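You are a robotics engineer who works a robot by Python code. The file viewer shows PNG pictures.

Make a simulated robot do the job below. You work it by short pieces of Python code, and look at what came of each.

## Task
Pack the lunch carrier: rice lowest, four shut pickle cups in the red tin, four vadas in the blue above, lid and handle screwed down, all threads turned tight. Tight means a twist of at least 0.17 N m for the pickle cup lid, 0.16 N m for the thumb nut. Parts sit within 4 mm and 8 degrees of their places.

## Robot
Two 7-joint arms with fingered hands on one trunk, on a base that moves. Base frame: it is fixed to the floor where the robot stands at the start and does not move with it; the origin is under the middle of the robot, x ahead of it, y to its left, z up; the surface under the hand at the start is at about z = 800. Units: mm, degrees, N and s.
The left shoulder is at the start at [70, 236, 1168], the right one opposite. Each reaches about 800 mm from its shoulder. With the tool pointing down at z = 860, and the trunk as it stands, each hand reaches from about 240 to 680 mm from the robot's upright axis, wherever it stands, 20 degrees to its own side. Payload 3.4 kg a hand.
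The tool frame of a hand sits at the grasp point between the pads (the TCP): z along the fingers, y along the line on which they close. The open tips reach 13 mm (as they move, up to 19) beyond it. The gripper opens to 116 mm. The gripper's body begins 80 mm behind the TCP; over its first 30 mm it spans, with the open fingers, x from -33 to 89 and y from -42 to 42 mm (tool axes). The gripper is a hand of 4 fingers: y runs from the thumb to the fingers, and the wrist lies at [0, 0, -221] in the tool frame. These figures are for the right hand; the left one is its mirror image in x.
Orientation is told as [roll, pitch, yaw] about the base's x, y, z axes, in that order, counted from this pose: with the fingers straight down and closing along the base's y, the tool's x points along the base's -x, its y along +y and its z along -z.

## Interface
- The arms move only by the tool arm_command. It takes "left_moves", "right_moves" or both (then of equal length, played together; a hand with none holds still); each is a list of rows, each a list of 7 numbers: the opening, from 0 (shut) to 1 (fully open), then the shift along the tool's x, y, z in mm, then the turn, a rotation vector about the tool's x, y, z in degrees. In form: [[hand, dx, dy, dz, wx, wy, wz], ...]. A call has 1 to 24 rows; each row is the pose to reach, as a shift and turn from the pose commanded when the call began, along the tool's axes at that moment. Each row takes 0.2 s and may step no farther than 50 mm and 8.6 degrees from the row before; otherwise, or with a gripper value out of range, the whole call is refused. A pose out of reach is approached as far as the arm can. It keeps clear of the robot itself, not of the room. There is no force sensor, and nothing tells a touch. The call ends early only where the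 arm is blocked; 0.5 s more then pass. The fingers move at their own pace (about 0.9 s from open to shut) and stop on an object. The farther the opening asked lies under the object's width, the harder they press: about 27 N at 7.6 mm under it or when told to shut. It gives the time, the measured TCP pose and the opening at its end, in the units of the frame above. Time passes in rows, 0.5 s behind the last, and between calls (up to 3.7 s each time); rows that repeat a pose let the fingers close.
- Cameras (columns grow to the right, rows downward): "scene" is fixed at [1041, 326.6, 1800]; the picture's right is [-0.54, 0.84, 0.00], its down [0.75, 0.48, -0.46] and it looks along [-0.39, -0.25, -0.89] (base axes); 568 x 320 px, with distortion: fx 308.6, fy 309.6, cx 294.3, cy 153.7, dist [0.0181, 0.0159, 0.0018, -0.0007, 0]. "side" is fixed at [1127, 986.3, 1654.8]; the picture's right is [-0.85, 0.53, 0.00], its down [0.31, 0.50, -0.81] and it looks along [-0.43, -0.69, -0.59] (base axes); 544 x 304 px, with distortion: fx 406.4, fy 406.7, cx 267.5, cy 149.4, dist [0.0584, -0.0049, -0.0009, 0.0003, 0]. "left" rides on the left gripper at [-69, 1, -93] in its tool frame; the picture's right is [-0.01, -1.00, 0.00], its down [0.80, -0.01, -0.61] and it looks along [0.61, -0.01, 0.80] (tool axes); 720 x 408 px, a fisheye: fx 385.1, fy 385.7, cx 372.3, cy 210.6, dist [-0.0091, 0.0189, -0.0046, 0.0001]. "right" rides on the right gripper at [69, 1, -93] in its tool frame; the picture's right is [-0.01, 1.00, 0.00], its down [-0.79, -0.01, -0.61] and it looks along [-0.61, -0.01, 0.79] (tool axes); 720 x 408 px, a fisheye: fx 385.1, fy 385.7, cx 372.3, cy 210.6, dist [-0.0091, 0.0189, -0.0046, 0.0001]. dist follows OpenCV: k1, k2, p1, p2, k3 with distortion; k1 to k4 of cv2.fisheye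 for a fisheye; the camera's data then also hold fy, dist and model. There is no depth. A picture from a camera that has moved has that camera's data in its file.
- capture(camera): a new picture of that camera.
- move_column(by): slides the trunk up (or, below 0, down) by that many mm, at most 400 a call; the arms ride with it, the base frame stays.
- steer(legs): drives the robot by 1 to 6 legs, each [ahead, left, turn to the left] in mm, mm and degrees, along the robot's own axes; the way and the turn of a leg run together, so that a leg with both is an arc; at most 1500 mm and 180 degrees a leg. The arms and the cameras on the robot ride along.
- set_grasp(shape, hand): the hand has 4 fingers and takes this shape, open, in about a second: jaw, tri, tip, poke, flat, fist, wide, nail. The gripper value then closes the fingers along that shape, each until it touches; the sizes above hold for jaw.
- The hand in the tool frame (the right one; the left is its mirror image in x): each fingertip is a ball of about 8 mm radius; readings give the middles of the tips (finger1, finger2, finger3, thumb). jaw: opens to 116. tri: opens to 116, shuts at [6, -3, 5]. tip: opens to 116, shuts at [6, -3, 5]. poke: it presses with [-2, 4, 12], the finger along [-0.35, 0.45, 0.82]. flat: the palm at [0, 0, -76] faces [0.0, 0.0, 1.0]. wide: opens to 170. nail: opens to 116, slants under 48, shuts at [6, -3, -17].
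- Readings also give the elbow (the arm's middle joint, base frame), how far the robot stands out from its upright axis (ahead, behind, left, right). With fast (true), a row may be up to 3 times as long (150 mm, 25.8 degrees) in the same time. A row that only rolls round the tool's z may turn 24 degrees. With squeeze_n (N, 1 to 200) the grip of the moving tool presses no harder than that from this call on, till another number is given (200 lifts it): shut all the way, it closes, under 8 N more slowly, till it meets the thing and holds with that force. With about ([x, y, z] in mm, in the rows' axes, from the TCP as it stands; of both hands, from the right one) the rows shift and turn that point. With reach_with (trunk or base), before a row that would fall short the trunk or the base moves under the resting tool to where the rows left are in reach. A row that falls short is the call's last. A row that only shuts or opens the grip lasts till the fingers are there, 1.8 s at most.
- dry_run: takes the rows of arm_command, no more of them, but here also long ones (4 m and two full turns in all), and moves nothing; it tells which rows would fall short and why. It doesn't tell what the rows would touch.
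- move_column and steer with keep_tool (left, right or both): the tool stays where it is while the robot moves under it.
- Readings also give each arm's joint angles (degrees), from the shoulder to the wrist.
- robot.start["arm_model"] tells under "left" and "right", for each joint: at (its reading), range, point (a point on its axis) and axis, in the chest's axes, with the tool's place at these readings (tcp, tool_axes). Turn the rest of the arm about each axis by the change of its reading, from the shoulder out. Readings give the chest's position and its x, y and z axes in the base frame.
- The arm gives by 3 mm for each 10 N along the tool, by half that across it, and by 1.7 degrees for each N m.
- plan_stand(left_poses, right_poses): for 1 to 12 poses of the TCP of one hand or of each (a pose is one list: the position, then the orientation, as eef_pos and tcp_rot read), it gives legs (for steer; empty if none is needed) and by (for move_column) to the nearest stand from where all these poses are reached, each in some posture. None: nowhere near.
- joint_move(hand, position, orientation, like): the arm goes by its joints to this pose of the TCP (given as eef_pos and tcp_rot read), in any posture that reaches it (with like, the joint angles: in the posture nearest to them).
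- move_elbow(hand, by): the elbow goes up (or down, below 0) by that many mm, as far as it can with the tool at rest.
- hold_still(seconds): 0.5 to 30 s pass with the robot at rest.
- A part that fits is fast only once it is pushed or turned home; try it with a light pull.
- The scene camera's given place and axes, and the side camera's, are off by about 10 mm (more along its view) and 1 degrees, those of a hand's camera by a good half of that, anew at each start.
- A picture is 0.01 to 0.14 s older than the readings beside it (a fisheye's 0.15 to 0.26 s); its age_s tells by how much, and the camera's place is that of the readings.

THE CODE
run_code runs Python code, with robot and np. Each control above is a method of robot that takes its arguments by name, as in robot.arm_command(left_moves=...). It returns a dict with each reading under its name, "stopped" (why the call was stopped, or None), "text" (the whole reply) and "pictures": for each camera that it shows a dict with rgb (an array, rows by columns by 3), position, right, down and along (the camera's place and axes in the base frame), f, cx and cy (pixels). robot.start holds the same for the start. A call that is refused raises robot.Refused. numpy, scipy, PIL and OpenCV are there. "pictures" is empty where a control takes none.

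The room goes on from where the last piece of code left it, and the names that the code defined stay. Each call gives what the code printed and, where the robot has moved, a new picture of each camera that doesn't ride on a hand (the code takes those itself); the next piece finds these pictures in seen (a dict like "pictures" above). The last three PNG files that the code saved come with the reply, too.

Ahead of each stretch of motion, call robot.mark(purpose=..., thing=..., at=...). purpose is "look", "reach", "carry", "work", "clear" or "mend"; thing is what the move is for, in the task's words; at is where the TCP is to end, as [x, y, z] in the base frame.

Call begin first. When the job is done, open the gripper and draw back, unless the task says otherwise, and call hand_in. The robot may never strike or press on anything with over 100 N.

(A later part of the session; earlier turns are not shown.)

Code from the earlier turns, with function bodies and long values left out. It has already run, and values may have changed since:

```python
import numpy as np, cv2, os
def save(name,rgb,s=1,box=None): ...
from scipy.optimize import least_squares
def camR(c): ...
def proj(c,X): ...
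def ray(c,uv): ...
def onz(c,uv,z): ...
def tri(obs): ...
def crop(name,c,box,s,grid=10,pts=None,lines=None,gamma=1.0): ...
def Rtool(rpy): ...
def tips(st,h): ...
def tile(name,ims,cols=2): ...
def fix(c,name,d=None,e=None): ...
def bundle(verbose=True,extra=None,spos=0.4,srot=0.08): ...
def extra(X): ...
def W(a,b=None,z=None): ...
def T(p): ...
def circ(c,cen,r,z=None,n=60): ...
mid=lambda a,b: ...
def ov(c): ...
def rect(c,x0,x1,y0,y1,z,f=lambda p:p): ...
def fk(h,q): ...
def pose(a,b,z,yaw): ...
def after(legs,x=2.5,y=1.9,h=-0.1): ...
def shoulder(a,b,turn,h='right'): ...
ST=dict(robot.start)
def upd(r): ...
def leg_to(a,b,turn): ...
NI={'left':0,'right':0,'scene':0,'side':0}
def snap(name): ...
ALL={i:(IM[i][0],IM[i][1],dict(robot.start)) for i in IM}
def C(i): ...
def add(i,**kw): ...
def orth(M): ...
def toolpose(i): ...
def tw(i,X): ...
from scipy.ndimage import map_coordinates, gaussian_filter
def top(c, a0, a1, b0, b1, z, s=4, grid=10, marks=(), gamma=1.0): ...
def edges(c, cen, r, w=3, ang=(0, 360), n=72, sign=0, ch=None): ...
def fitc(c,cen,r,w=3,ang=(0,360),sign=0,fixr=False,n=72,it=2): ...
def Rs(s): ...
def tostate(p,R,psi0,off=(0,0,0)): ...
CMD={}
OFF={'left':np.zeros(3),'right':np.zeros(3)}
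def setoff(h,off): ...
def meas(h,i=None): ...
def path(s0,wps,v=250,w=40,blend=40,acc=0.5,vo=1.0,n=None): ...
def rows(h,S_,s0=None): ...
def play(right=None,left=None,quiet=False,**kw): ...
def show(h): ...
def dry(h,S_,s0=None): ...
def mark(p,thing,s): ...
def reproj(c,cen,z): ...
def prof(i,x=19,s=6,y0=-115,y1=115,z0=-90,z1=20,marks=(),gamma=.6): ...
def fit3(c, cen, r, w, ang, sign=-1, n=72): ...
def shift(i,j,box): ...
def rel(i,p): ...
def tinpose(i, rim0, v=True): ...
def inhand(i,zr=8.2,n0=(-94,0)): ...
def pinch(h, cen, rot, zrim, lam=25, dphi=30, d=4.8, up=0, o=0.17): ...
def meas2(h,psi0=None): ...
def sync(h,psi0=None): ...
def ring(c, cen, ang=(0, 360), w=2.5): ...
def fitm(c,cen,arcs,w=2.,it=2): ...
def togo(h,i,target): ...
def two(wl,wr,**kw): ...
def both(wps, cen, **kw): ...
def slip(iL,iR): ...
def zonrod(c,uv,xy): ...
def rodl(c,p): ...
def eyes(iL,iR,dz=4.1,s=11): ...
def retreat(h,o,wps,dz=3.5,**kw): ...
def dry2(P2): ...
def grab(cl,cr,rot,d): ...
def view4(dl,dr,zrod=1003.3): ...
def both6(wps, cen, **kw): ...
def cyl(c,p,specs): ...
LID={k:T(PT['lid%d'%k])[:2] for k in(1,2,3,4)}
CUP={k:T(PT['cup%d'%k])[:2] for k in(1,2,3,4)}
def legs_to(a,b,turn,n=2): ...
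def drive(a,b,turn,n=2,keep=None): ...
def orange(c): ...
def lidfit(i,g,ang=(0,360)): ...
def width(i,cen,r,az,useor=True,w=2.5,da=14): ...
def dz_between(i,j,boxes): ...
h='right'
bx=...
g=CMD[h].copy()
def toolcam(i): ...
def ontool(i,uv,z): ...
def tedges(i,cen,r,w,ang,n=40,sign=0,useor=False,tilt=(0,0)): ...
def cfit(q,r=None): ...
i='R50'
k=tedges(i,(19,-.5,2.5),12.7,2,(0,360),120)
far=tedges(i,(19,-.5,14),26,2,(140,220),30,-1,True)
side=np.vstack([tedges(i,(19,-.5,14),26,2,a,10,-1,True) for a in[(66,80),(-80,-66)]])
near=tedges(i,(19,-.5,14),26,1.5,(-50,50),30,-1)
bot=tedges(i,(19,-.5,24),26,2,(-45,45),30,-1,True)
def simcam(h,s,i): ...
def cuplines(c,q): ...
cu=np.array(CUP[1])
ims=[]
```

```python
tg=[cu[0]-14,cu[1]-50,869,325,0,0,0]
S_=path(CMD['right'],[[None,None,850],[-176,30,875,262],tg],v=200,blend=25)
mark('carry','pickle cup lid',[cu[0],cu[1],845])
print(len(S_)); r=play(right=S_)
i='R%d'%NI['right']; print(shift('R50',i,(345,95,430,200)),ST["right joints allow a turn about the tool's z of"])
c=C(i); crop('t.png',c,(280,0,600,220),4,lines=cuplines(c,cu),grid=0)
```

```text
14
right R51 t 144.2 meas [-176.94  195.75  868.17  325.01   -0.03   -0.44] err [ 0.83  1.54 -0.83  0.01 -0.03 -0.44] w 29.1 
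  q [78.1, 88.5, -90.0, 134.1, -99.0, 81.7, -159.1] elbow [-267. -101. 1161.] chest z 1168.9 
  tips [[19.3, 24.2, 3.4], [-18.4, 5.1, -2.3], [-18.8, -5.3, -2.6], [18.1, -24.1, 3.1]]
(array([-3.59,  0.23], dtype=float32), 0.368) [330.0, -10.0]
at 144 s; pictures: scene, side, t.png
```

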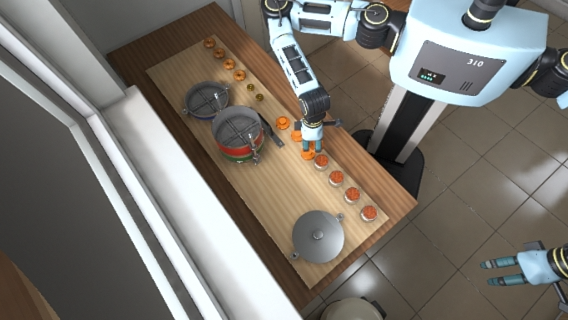

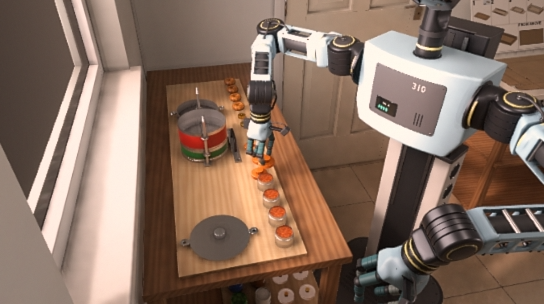

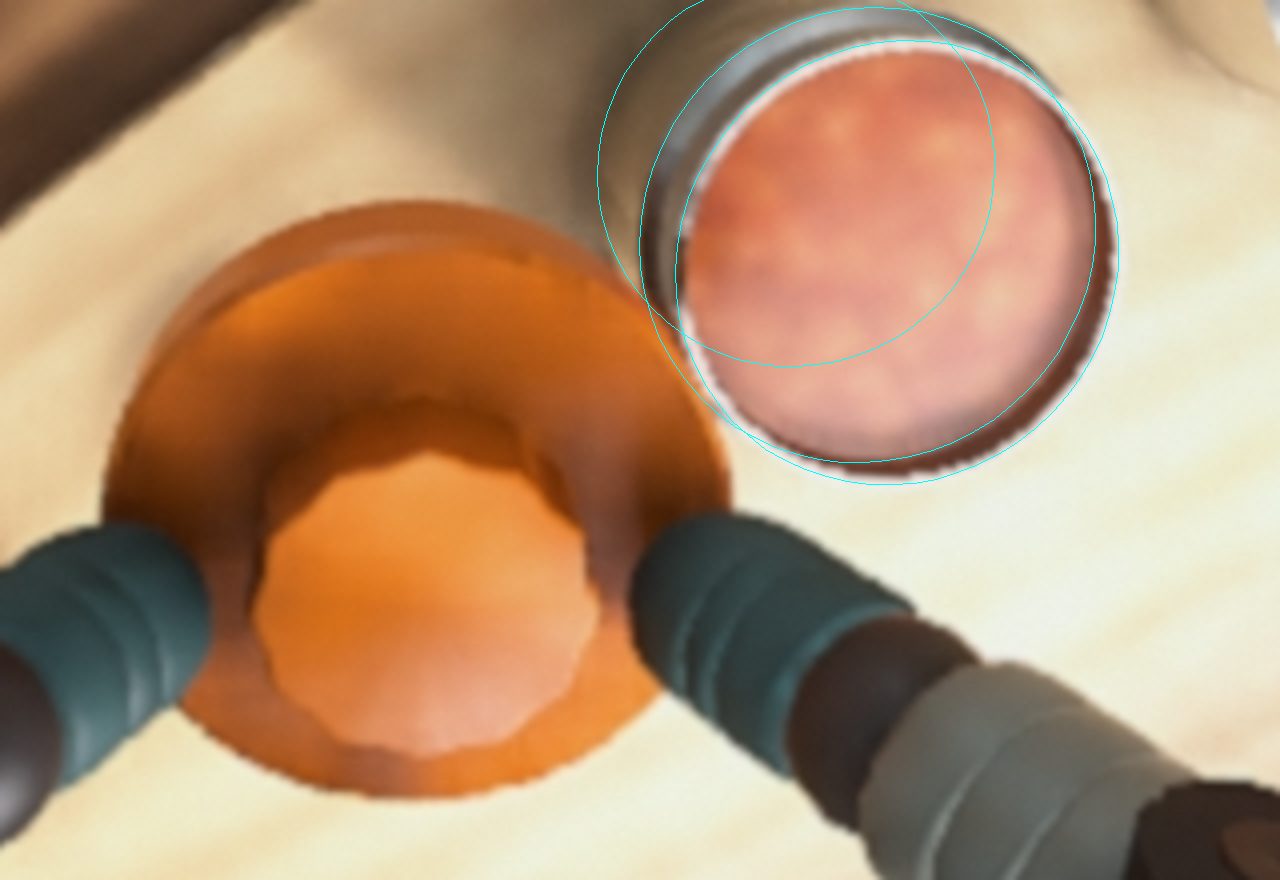

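```python
print(fitc(c,(cu[0],cu[1],851),21.7,1.2,sign=1,n=120))
for z in(849,851,853): print(z,fitc(c,(cu[0],cu[1],z),21.7,1.5,sign=1,n=120))
def lidtool(i,z=13.5):
    k=tedges(i,(19.8,0,z-11.2),12.7,2,(0,360),120)
    far=tedges(i,(19.8,0,z),26,2,(140,220),30,0); side=np.vstack([tedges(i,(19.8,0,z),26,2,a,10,0) for a in[(66,80),(-80,-66)]])
    bot=tedges(i,(19.8,0,z+9.5),26,2,(-45,45),30,0)
    q=np.vstack([ontool(i,np.vstack([far,side]),z),ontool(i,bot,z+9.5)])
    return cfit(q),cfit(ontool(i,k,z-11.2))
print(lidtool('R50'),lidtool('R51'))
f=fitc(c,(cu[0],cu[1],851),21.7,1.2,sign=1,n=120)
crop('t.png',c,(420,0,580,130),8,lines=[circ(c,W(f[0]),f[1])],grid=0,gamma=1.6)
```

```text
(array([-163.66,  244.4 ,  851.  ]), np.float64(21.78), 0.09, 115)
849 (array([-162.77,  244.69,  849.  ]), np.float64(22.1), 0.06, 115)
851 (array([-163.66,  244.4 ,  851.  ]), np.float64(21.78), 0.09, 115)
853 (array([-164.56,  244.11,  853.  ]), np.float64(21.47), 0.09, 115)
((array([19.96,  0.03, 25.9 ]), 0.09), (array([19.72,  0.11, 12.79]), 0.21)) ((array([20.16,  0.08, 25.82]), 0.07), (array([19.62,  0.35, 12.62]), 0.2))
at 144 s; pictures: t.png
```

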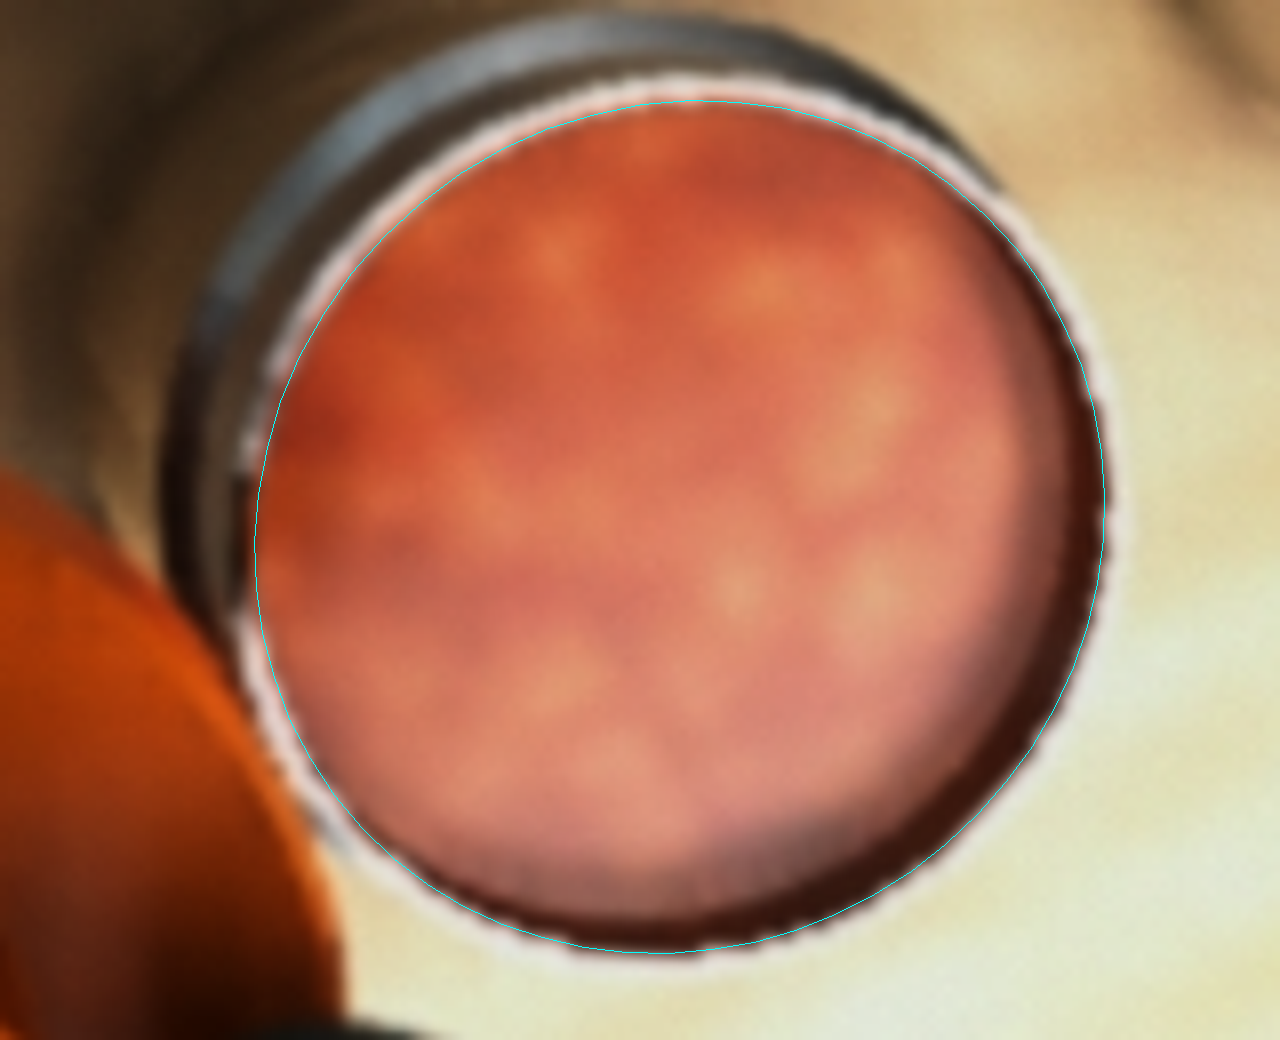

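```python
setoff('right',(20.0,.1,23))
tg=togo('right','R51',[-163.66,244.4,844.5,325,0,0,0]); tg[4:6]*=0.5; print(tg)
S_=path(CMD['right'],[[tg[0],tg[1],862,tg[3],tg[4],tg[5]],tg],v=90,blend=7,acc=.4)
r=play(right=S_)
i='R%d'%NI['right']; print(lidtool(i),ST["right joints allow a turn about the tool's z of"])
c=C(i); crop('t.png',c,(260,0,520,220),5,lines=cuplines(c,[-163.66,244.4])[2:],grid=0)
```

```text
[-164.49  242.86  845.33  324.99    0.02    0.22    0.  ]
right R52 t 145.7 meas [-165.06  244.75  847.77  325.01   -0.07    0.27] err [-0.56  1.89  2.45  0.02 -0.08  0.05] w 29.2 
  q [77.5, 75.7, -92.5, 126.0, -101.0, 79.8, -154.1] elbow [-221.  -58. 1150.] chest z 1172.7 
  tips [[19.3, 24.2, 3.4], [-18.4, 5.1, -2.3], [-18.8, -5.3, -2.6], [18.1, -24.1, 3.1]]
((array([19.98, -0.33, 25.91]), 0.1), (array([19.69,  0.05, 12.66]), 0.18)) [320.0, -10.0]
at 146 s; pictures: scene, side, t.png
```

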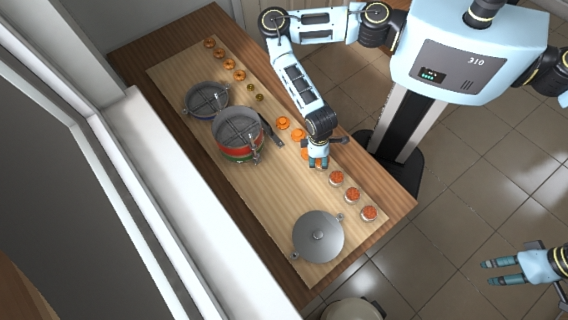

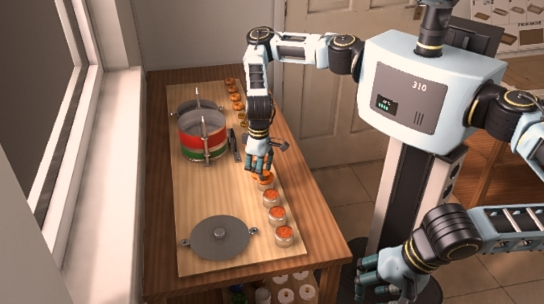

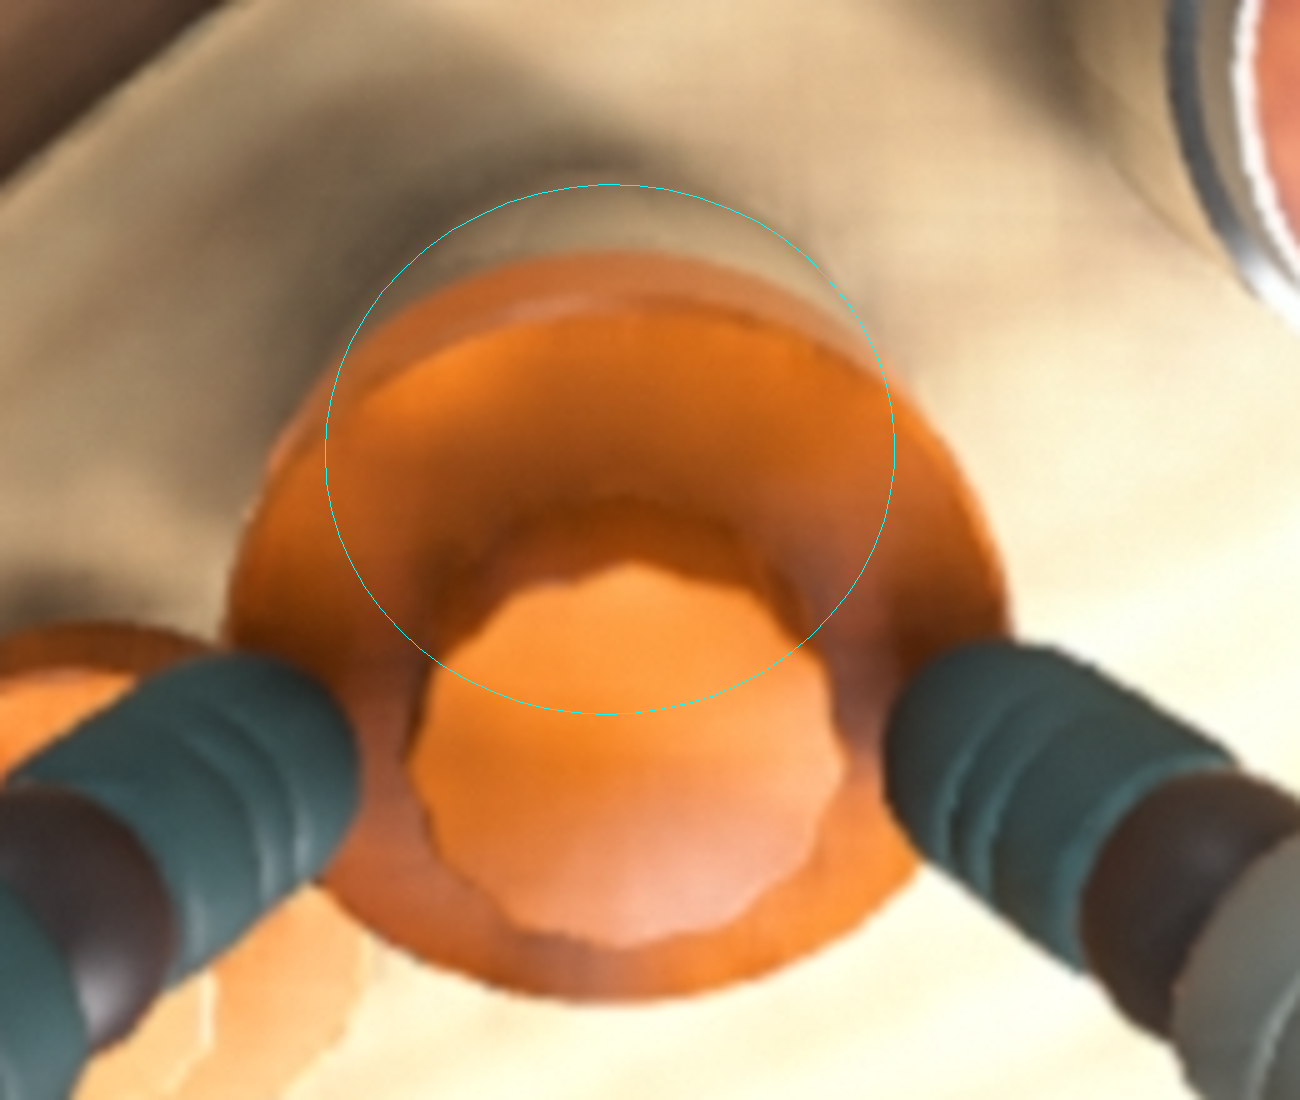

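```python
def fkz(h):
    p,R,_=fk(h,ST[h+'_joint angles']); A=np.array(ST['chest axes']); return T(np.array(ST['chest position'])+(p+R@OFF[h])@A)
def rep(h='right'):
    b=tostate(np.array(ST[h+'_eef_pos']),Rtool(ST[h+'_tcp_rot']),CMD[h][3],OFF[h]); print('  cmd',CMD[h].round(2),'read',b.round(2),'fk',fkz(h).round(1),ST[h+" joints allow a turn about the tool's z of"])
def screw(h,dpsi,dz=0,step=8.2,quiet=False,**kw):
    g=CMD[h].copy(); g[3]-=dpsi; g[2]+=dz
    S_=path(CMD[h],[g],w=step*5,acc=.3)
    r=play(**{h:S_},quiet=quiet,**kw)
    if not quiet: rep(h)
    return r
rep()
i0=snap('right'); print(meas('right',i0)[0].round(2),dz_between('R52',i0,[((500,0,620,60),845),((200,0,330,60),806),((200,165,330,260),822)]))
mark('work','pickle cup lid',CMD['right'])
try:
    print(robot.dry_run(right_moves=[[0,0,0,0.2*k,0,0,15*k] for k in range(1,4)],about=OFF['right'].tolist())['text'])
except Exception as e: print(e)
r=screw('right',150,-1.5)
i='R%d'%NI['right']; print(lidtool(i))
save('r.png',C(i)['rgb'],2)
```

```text
cmd [-164.49  242.86  845.33  324.99    0.02    0.22    0.  ] read [-164.55  244.23  847.91  325.1    -0.1     0.3 ] fk [-166.6  243.5  849.5] [320.0, -10.0]
[-165.06  244.75  847.77  325.01   -0.07    0.27] (array([-0.  , -0.  ,  0.01]), array([0.]))
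every row is in reach
right fingertips at the last pose, as now bent (base frame): [[640.0, 165.0, 863.0], [616.0, 130.0, 869.0], [606.0, 132.0, 869.0], [593.0, 171.0, 863.0]]
right R54 t 150.2 meas [-162.63  245.43  847.35  175.17    0.04    0.54] err [1.86 2.56 3.52 0.18 0.02 0.32] w 29.2 
  q [74.4, 74.2, -90.2, 133.1, -104.3, 81.8, 4.4] elbow [-221.  -52. 1141.] chest z 1167.3 
  tips [[19.3, 24.2, 3.4], [-18.4, 5.1, -2.3], [-18.8, -5.3, -2.6], [18.1, -24.1, 3.1]]
  cmd [-164.49  242.86  843.83  174.99    0.02    0.22    0.  ] read [-164.12  244.22  846.81  175.2     0.1     0.6 ] fk [-166.7  245.1  846.5] [170.0, -170.0]
((array([19.85, -0.01, 26.  ]), 0.12), (array([19.83, -0.09, 12.91]), 0.19))
at 150 s; pictures: scene, side, r.png
```

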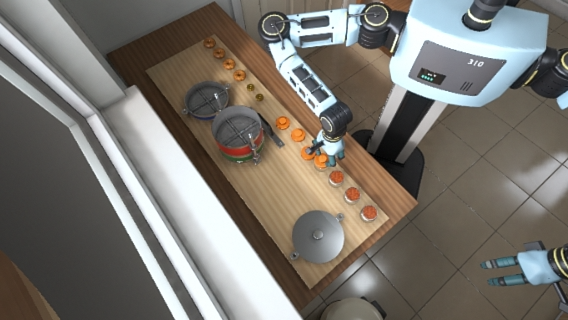

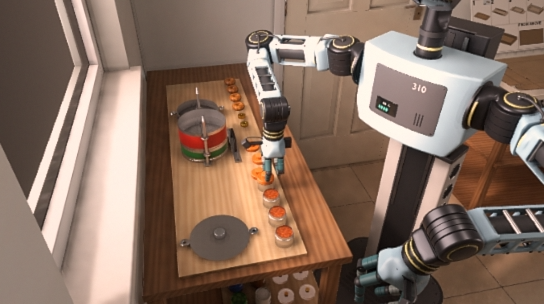

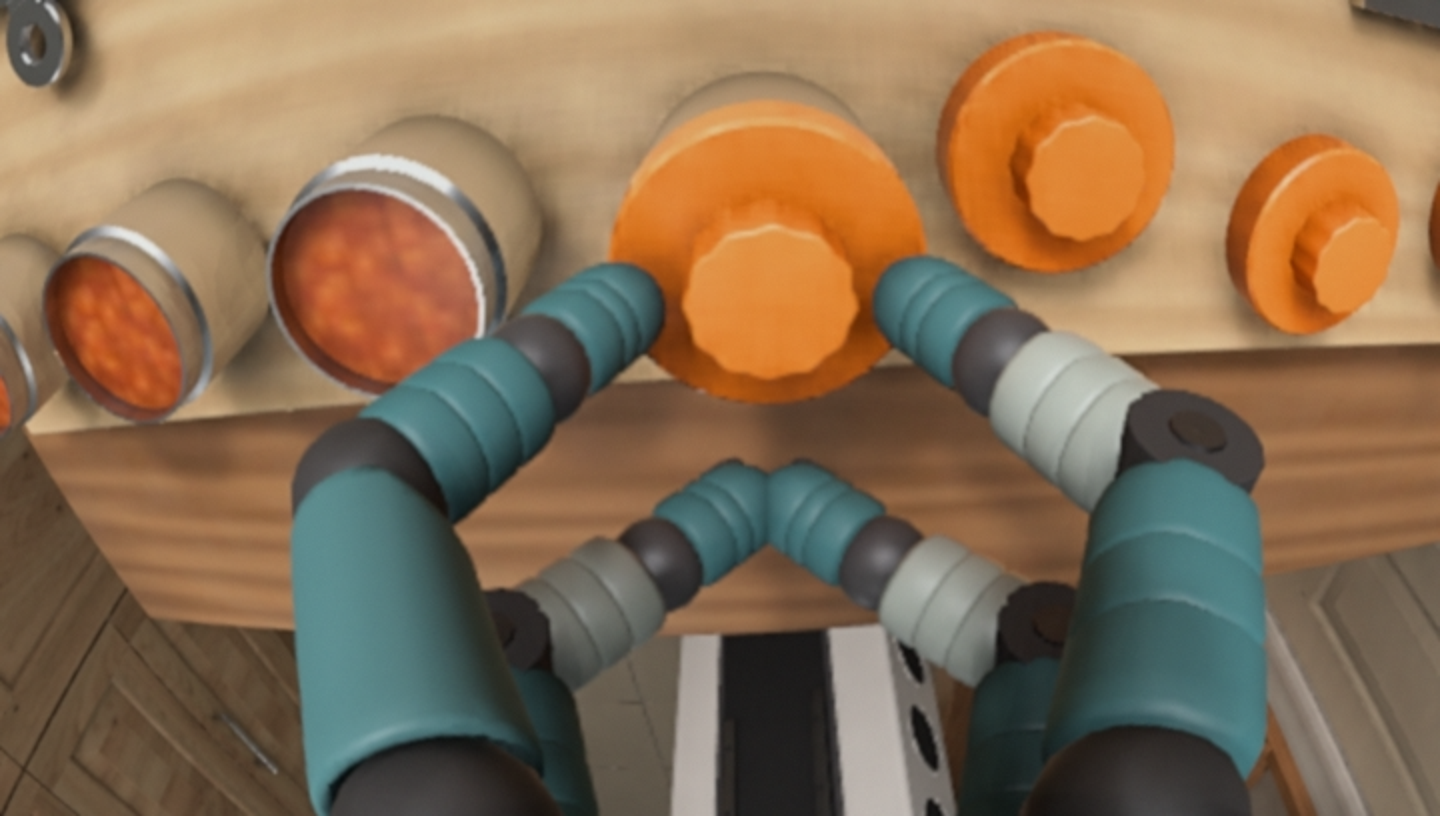

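```python
def base_edge(i):
    out=[]
    for z in (57,):
        uv=tedges(i,(20,0,z),24.5,2,(-35,35),40,0); q=ontool(i,uv,z); 
        out.append((round(float(np.median(np.linalg.norm(q[:,:2]-[20,0],axis=1))),2),cfit(q,24.5)))
    return out
print(base_edge('R52'),base_edge('R54'))
g=CMD['right'].copy(); a=g.copy(); a[3]-=40; a[2]-=4; b=g.copy(); b[3]-=160; b[2]-=5.5
r=play(right=path(g,[a,b],w=41,acc=.3,blend=0)); rep()
i='R%d'%NI['right']; print(lidtool(i),base_edge(i))
save('r.png',C(i)['rgb'],2)
```

```text
[(24.32, (array([19.35,  1.29, 24.5 ]), 0.21))] [(24.05, (array([19.51, -0.02, 24.5 ]), 0.06))]
right R55 t 154.9 meas [-165.01  245.5   845.23   15.46    0.09    0.56] err [-0.51  2.64  6.9   0.47  0.08  0.35] w 29.2 
  q [70.1, 71.3, -83.6, 123.5, -101.7, 83.4, 156.7] elbow [-213.  -42. 1130.] chest z 1167.9 
  tips [[19.3, 24.2, 3.4], [-18.4, 5.1, -2.3], [-18.8, -5.3, -2.6], [18.1, -24.1, 3.1]]
  cmd [-164.49  242.86  838.33   14.99    0.02    0.22    0.  ] read [-166.03  246.58  846.51   15.5     0.1     0.6 ] fk [-168.5  244.   846.3] [10.0, -330.0]
((array([19.69, -0.06, 26.04]), 0.13), (array([19.22, -0.07, 12.78]), 0.2)) [(23.9, (array([19.43, -0.45, 24.5 ]), 0.15))]
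at 155 s; pictures: scene, side, r.png
```

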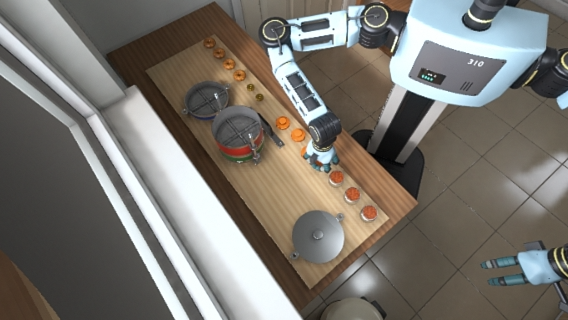

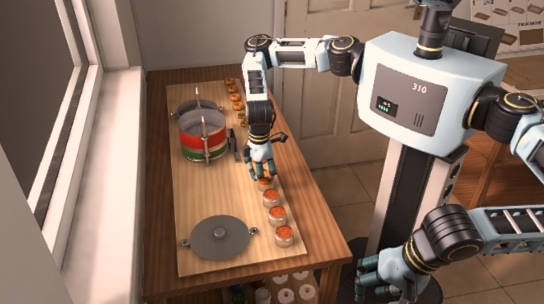

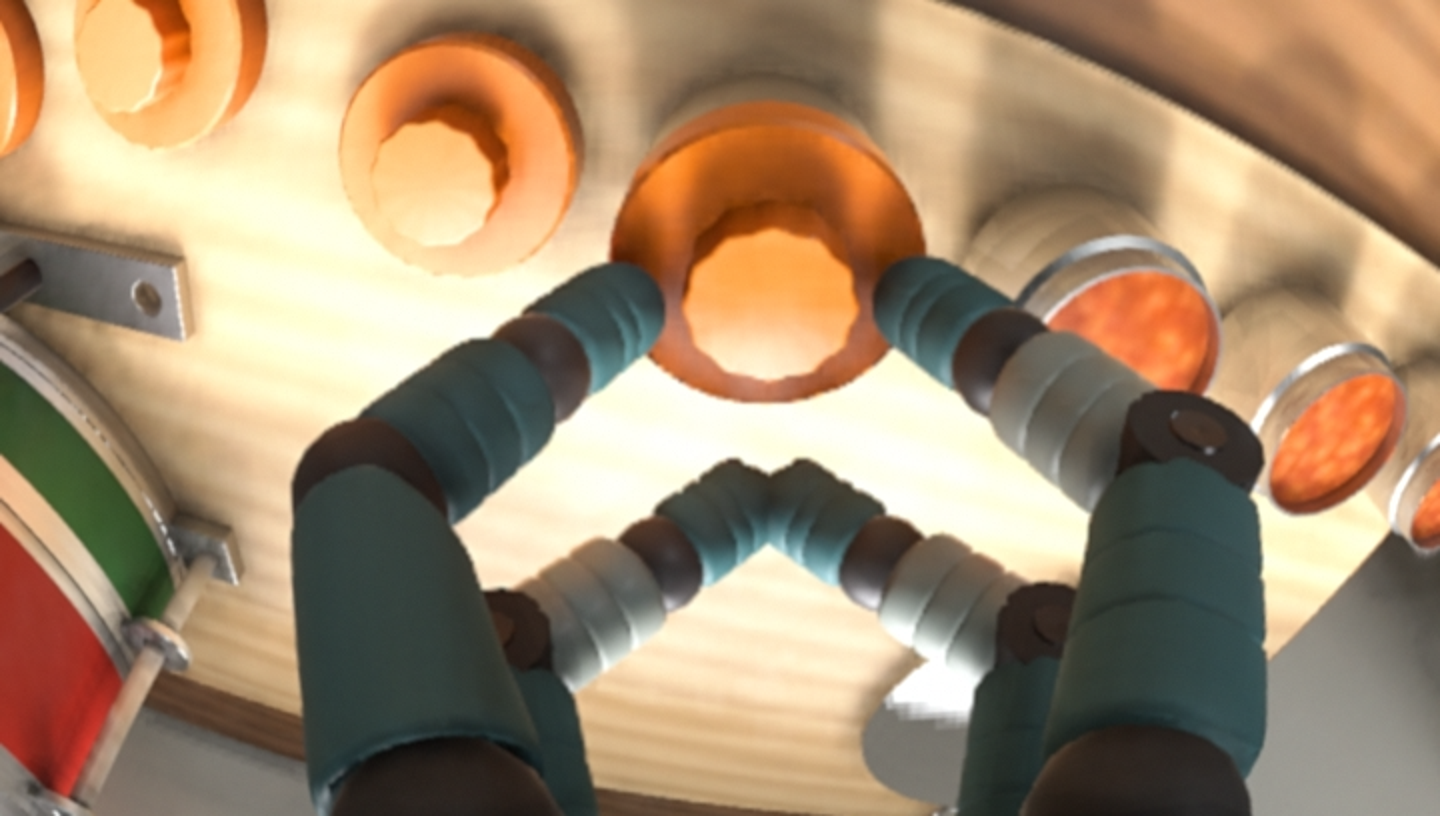

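```python
def feats(i,L):
    c=C(i); o={}
    for nm,(cen,r,w,ang,sg) in L.items():
        try:
            f=fitc(c,cen,r,w,ang,sign=sg,n=90); o[nm]=f; print(i,nm,f)
        except Exception as e: print(i,nm,'fail')
    return o
L={'cup2':((*CUP[2],851),21.8,2.0,(0,360),1),'cup3':((*CUP[3],851),21.8,2.0,(0,360),1),'k4':((*LID[4],833.5),12.7,2.5,(0,360),0),'k3':((*LID[3],833.5),12.7,2.5,(0,360),0)}
F={i:feats(i,L) for i in['R54','R55']}
ims=[]
for i in F:
    c=C(i); ims.append(crop(None,c,(0,0,720,300),2,grid=0,lines=[circ(c,W(f[0]),f[1]) for f in F[i].values()]))
ims.append(crop(None,C('R52'),(0,0,720,300),2,grid=0))
tile('t.png',ims,1)
```

```text
R54 cup2 (array([-162.06,  319.42,  851.  ]), np.float64(21.84), 0.09, 88)
R54 cup3 (array([-161.19,  393.68,  851.  ]), np.float64(22.45), 0.21, 70)
R54 k4 (array([-157.46,  181.71,  833.5 ]), np.float64(12.89), 0.2, 90)
R54 k3 (array([-176.97,  103.04,  833.5 ]), np.float64(13.15), 0.21, 83)
R55 cup2 (array([-162.69,  319.19,  851.  ]), np.float64(22.1), 0.11, 73)
R55 cup3 (array([-162.65,  394.64,  851.  ]), np.float64(22.71), 0.26, 70)
R55 k4 (array([-157.97,  181.81,  833.5 ]), np.float64(12.65), 0.19, 90)
R55 k3 (array([-177.05,  103.71,  833.5 ]), np.float64(13.27), 0.21, 72)
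at 155 s; pictures: t.png
```

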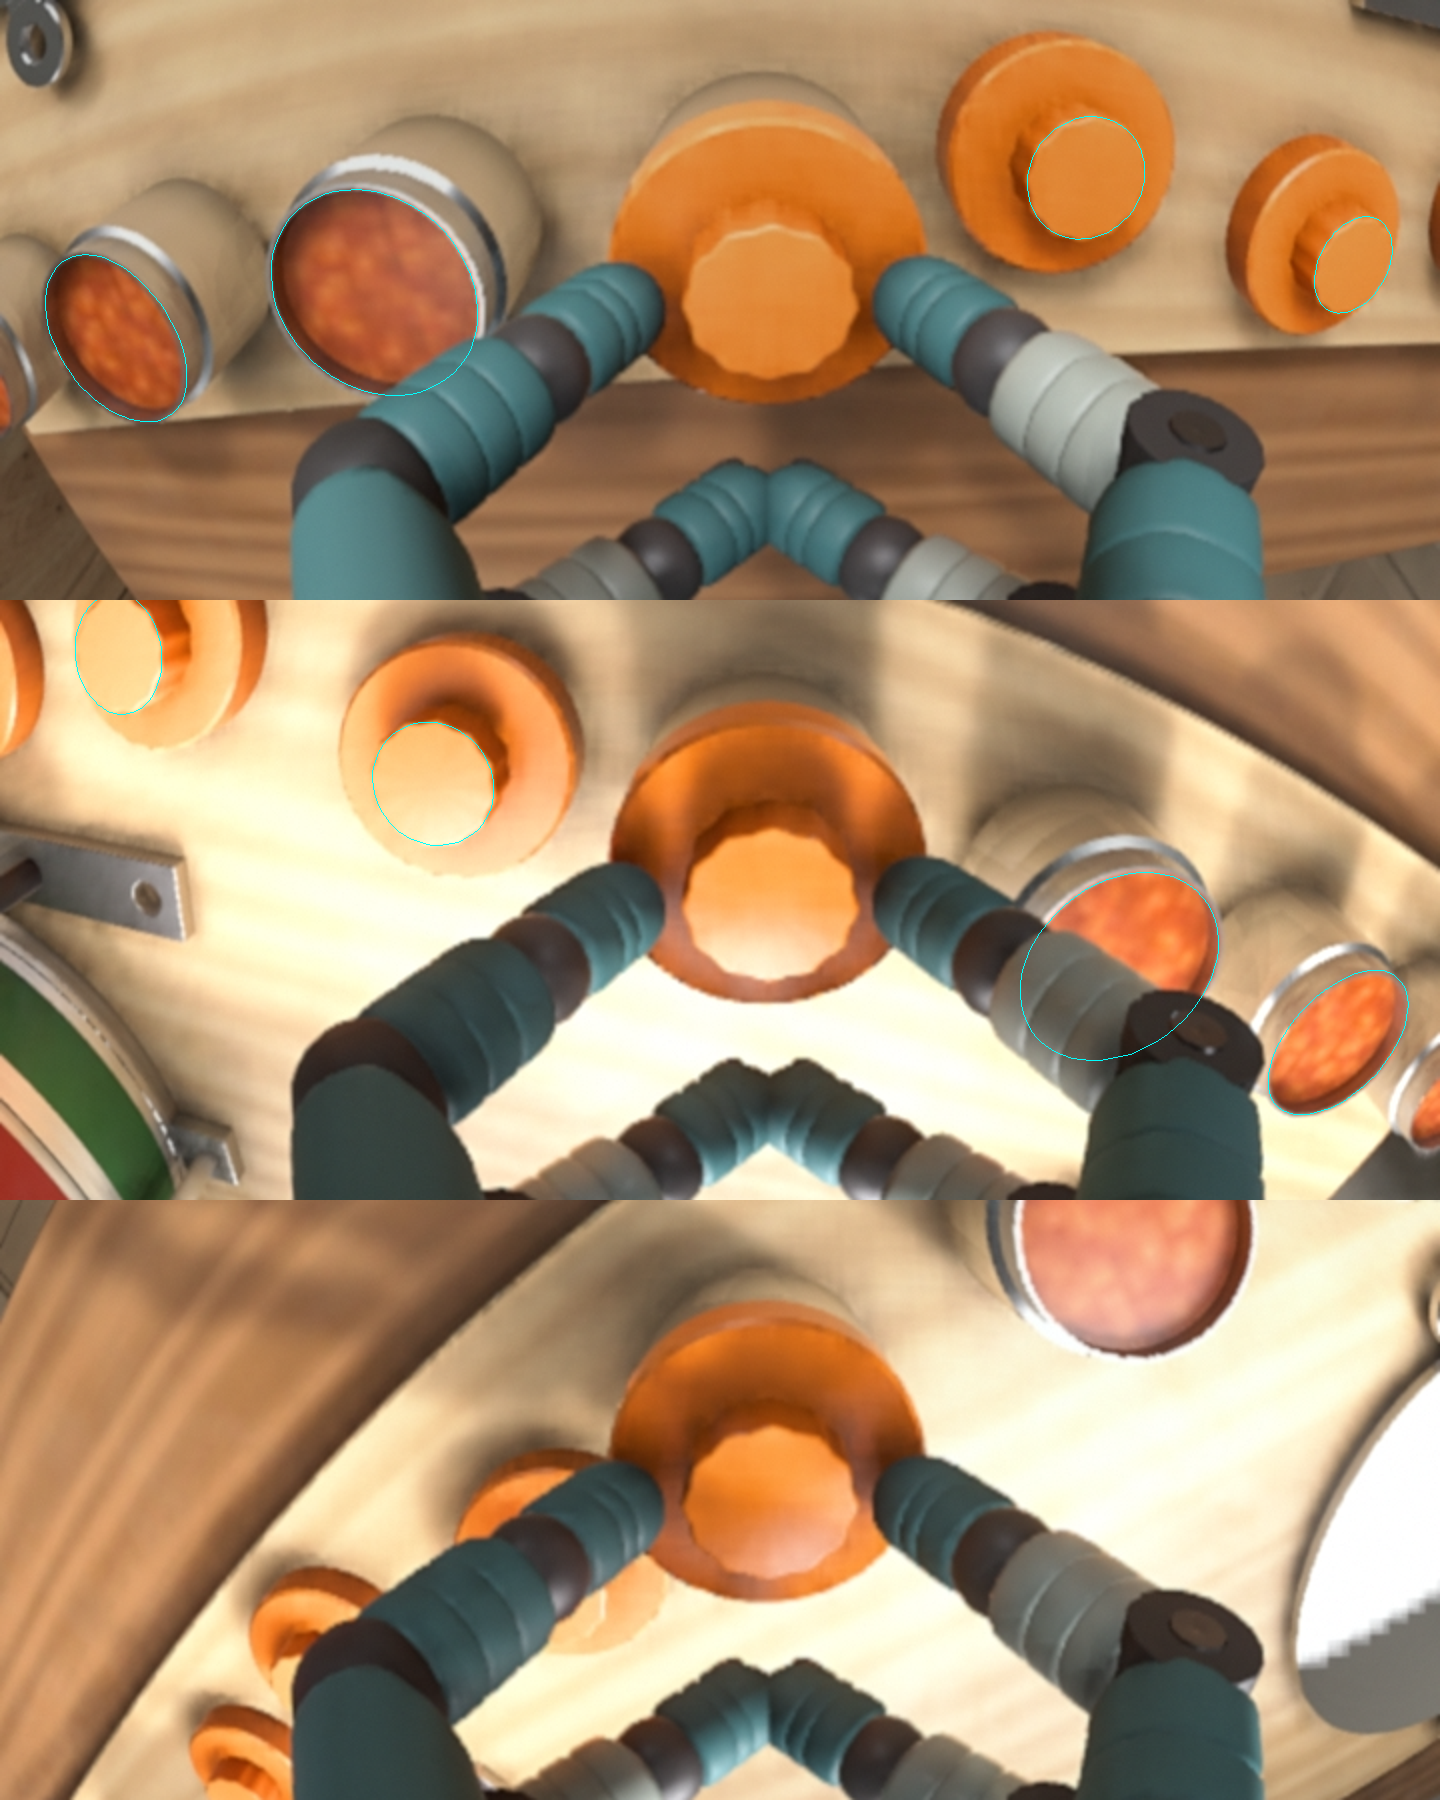

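```python
g=CMD['right'].copy(); a=g.copy(); a[2]-=3.5; a[3]-=1; b=a.copy(); b[3]-=7
S_=np.array([a,(a+b)/2,b]); print(dry('right',S_)[:30])
r=play(right=S_); rep()
i='R%d'%NI['right']; print(lidtool(i),base_edge(i)); F[i]=feats(i,L)
save('r.png',C(i)['rgb'],2)
```

```text
dry right every row is in reach
right fingertips at the last pose, as now bent (base frame): [[623.0, 193.0, 853.0], [656.0, 167.0, 859.0], [654.0, 157.0, 859.0], [614.0, 146.0, 853.0]]
every row is in reach
right fi
right R56 t 156.0 meas [-163.74  244.7   845.45    7.16   -0.23    0.54] err [ 0.75  1.84 10.62  0.17 -0.24  0.32] w 29.4 
  q [69.4, 72.0, -83.0, 123.5, -101.7, 82.9, 164.2] elbow [-216.  -44. 1129.] chest z 1167.3 
  tips [[19.3, 24.2, 3.4], [-18.4, 5.1, -2.3], [-18.8, -5.3, -2.6], [18.1, -24.1, 3.1]]
  cmd [-164.49  242.86  834.83    6.99    0.02    0.22    0.  ] read [-165.04  245.98  843.98    7.2    -0.2     0.5 ] fk [-168.1  245.6  845.5] [0.0, -330.0]
((array([19.6 , -0.04, 26.07]), 0.14), (array([19.23,  0.11, 12.78]), 0.19)) [(23.75, (array([19.18, -0.59, 24.5 ]), 0.19))]
R56 cup2 (array([-161.73,  318.88,  851.  ]), np.float64(22.1), 0.1, 80)
R56 cup3 (array([-162.21,  395.88,  851.  ]), np.float64(23.39), 0.14, 54)
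R56 k4 (array([-156.17,  180.91,  833.5 ]), np.float64(12.69), 0.23, 90)
R56 k3 (array([-174.79,  103.46,  833.5 ]), np.float64(12.87), 0.2, 84)
at 156 s; pictures: scene, side, r.png
```

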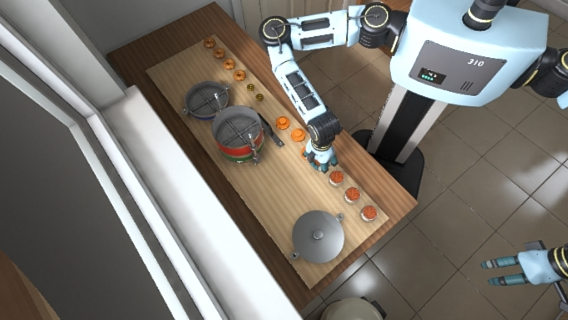

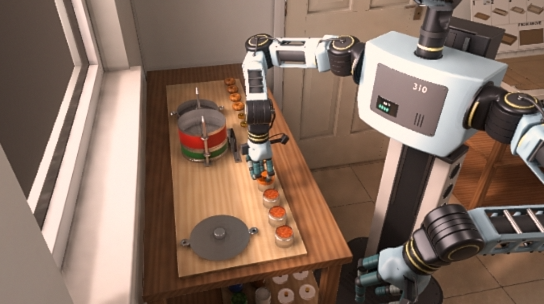

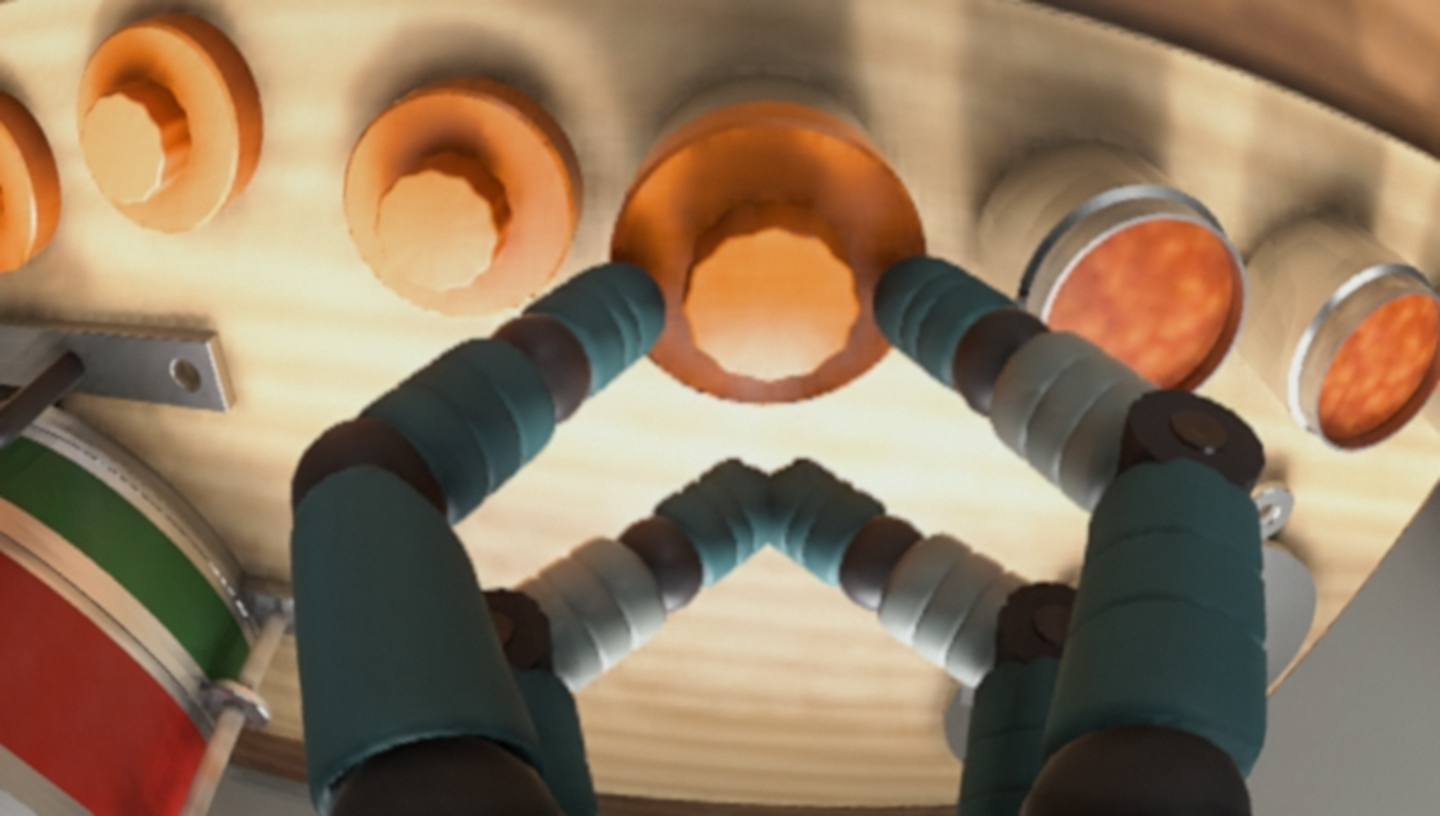

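```python
def tipedge(i):
    rgb=ALL[i][1]['rgb'].astype(float); img=(rgb[...,0]-rgb[...,2])/(rgb.sum(2)+30); img=gaussian_filter(img,.6); out=[]
    for cen,angs in(((307,155),(-80,45)),((461,152),(135,260))):
        t=np.radians(np.linspace(*angs,60)); rr=np.arange(19,31,.05)
        U=cen[0]+np.outer(np.cos(t),rr); V=cen[1]+np.outer(np.sin(t),rr)
        G=np.gradient(map_coordinates(img,[V,U],order=3),axis=1); k=G.argmax(1)
        q=np.stack([U[np.arange(60),k],V[np.arange(60),k]],1); out.append(cfit(q,24.5)[0][:2])
    return np.array(out)
def knobang(i):
    k=tedges(i,(19.6,0,2.3),12.7,1.5,(0,359),360); q=ontool(i,k,2.3)[:,:2]; f=cfit(q)[0]; d=q-f[:2]; r=np.linalg.norm(d,axis=1)-f[2]; a=np.arctan2(d[:,1],d[:,0]); ok=abs(r)<.8
    z=(r*np.exp(12j*a))[ok].mean(); return round(np.degrees(np.angle(z))/12,2),round(abs(z),3)
for i in['R47','R50','R51','R52','R54','R55','R56']:
    t=tipedge(i); print(i,t.ravel(),'dv',round(t[0,1]-t[1,1],2),knobang(i))
```

```text
R47 [352.3  141.04 418.62 129.91] dv 11.13 (np.float64(-0.31), np.float64(0.156))
R50 [350.81 138.71 413.83 146.56] dv -7.85 (np.float64(-0.34), np.float64(0.156))
R51 [353.55 141.87 417.25 144.77] dv -2.9 (np.float64(0.07), np.float64(0.153))
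R52 [350.9  136.9  416.35 134.8 ] dv 2.1 (np.float64(0.82), np.float64(0.145))
R54 [354.01 145.4  415.19 136.51] dv 8.89 (np.float64(1.05), np.float64(0.154))
R55 [353.34 145.7  415.07 143.28] dv 2.42 (np.float64(0.98), np.float64(0.152))
R56 [352.51 141.64 416.05 138.88] dv 2.76 (np.float64(0.87), np.float64(0.146))
at 156 s; pictures: none, as the robot has not moved
```

```python
def tipedge(i,ret=False):
    rgb=ALL[i][1]['rgb'].astype(float); img=(rgb[...,0]-rgb[...,2])/(rgb.sum(2)+30); img=gaussian_filter(img,.6); out=[];Q=[]
    for cen,angs in(((307,155),(-85,35)),((461,152),(145,265))):
        t=np.radians(np.linspace(*angs,60)); rr=np.arange(20,29,.05)
        U=cen[0]+np.outer(np.cos(t),rr); V=cen[1]+np.outer(np.sin(t),rr)
        G=np.gradient(map_coordinates(img,[V,U],order=3),axis=1); k=G.argmax(1)
        q=np.stack([U[np.arange(60),k],V[np.arange(60),k]],1); Q.append(q)
        out.append(least_squares(lambda x:np.linalg.norm(q-x,axis=1)-24.3,cen,loss='cauchy',f_scale=.3).x.round(2))
    return np.vstack(Q) if ret else np.array(out)
for i in['R44','R47','R50','R51','R52','R54','R55','R56']:
    t=tipedge(i); print(i,t.ravel(),'dv',round(t[0,1]-t[1,1],2),knobang(i))
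tile('t.png',[crop(None,C(i),(270,100,500,200),6,grid=0,pts=tipedge(i,True)[::4]) for i in('R54','R56')],1)
```

```text
R44 [308.08 154.06 460.96 152.48] dv 1.58 (np.float64(-0.5), np.float64(0.157))
R47 [308.14 154.68 460.13 152.5 ] dv 2.18 (np.float64(-0.31), np.float64(0.156))
R50 [308.51 154.67 460.75 152.38] dv 2.29 (np.float64(-0.34), np.float64(0.156))
R51 [308.02 153.88 462.58 150.21] dv 3.67 (np.float64(0.07), np.float64(0.153))
R52 [307.   154.1  461.37 151.  ] dv 3.1 (np.float64(0.82), np.float64(0.145))
R54 [307.16 154.73 460.08 151.67] dv 3.06 (np.float64(1.05), np.float64(0.154))
R55 [306.67 153.77 460.48 151.69] dv 2.08 (np.float64(0.98), np.float64(0.152))
R56 [306.72 154.2  461.49 151.81] dv 2.39 (np.float64(0.87), np.float64(0.146))
at 156 s; pictures: t.png
```

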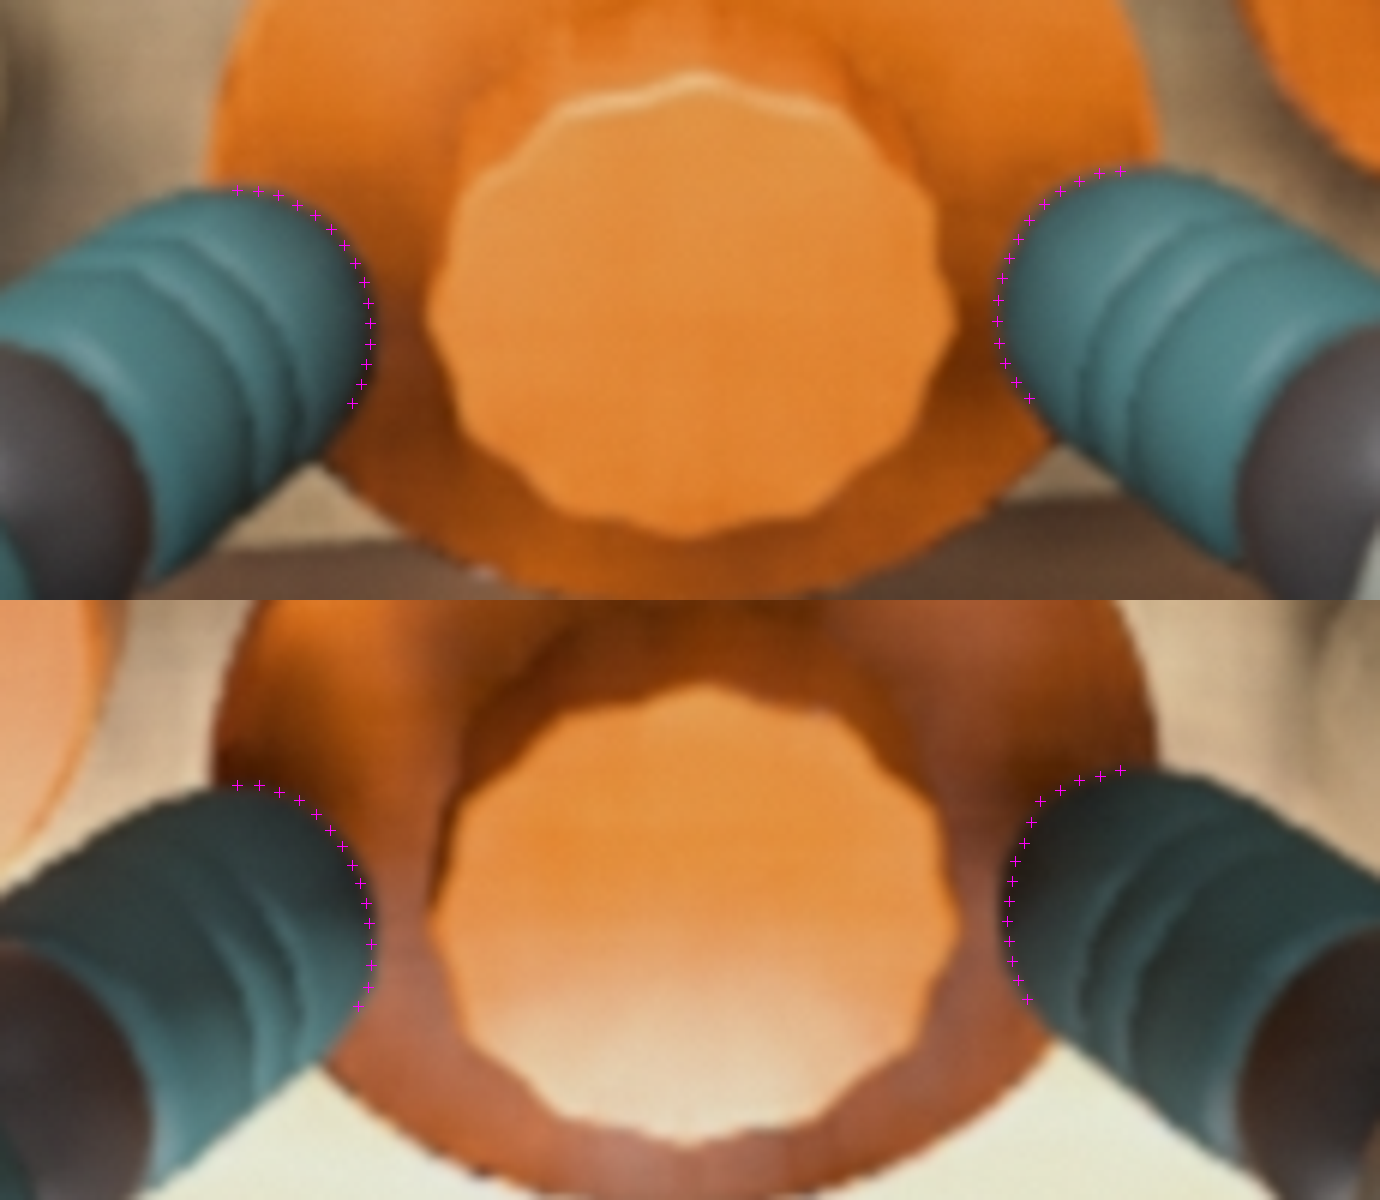

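```python
g=CMD['right'].copy(); g[2]=849.5; g[4:6]=0
r=play(right=path(CMD['right'],[g],v=60,acc=.3)); rep()
i='R%d'%NI['right']; print(lidtool(i),base_edge(i)); F[i]=feats(i,L)
tile('t.png',[crop(None,C(k),(290,10,480,130),7,grid=10) for k in('R56',i)],1)
```

```text
right R57 t 157.1 meas [-163.56  244.78  849.73    7.12    0.09   -0.03] err [ 0.94  1.91  0.23  0.13  0.09 -0.03] w 28.8 
  q [69.8, 72.5, -82.4, 124.8, -101.8, 83.8, 165.2] elbow [-218.  -46. 1132.] chest z 1167.8 
  tips [[19.3, 24.2, 3.4], [-18.4, 5.1, -2.3], [-18.8, -5.3, -2.6], [18.1, -24.1, 3.1]]
  cmd [-164.49  242.86  849.5     6.99    0.      0.      0.  ] read [-165.69  244.4   849.5     7.      0.1     0.  ] fk [-167.7  244.3  851.2] [0.0, -330.0]
((array([19.82,  0.16, 25.98]), 0.13), (array([19.35,  0.41, 12.72]), 0.18)) [(24.05, (array([20.19, -1.43, 24.5 ]), 0.74))]
R57 cup2 (array([-163.09,  319.23,  851.  ]), np.float64(22.01), 0.08, 83)
R57 cup3 (array([-163.03,  395.53,  851.  ]), np.float64(21.99), 0.12, 68)
R57 k4 (array([-155.62,  181.29,  833.5 ]), np.float64(12.72), 0.2, 90)
R57 k3 (array([-173.35,  102.83,  833.5 ]), np.float64(13.03), 0.25, 80)
at 157 s; pictures: scene, side, t.png
```

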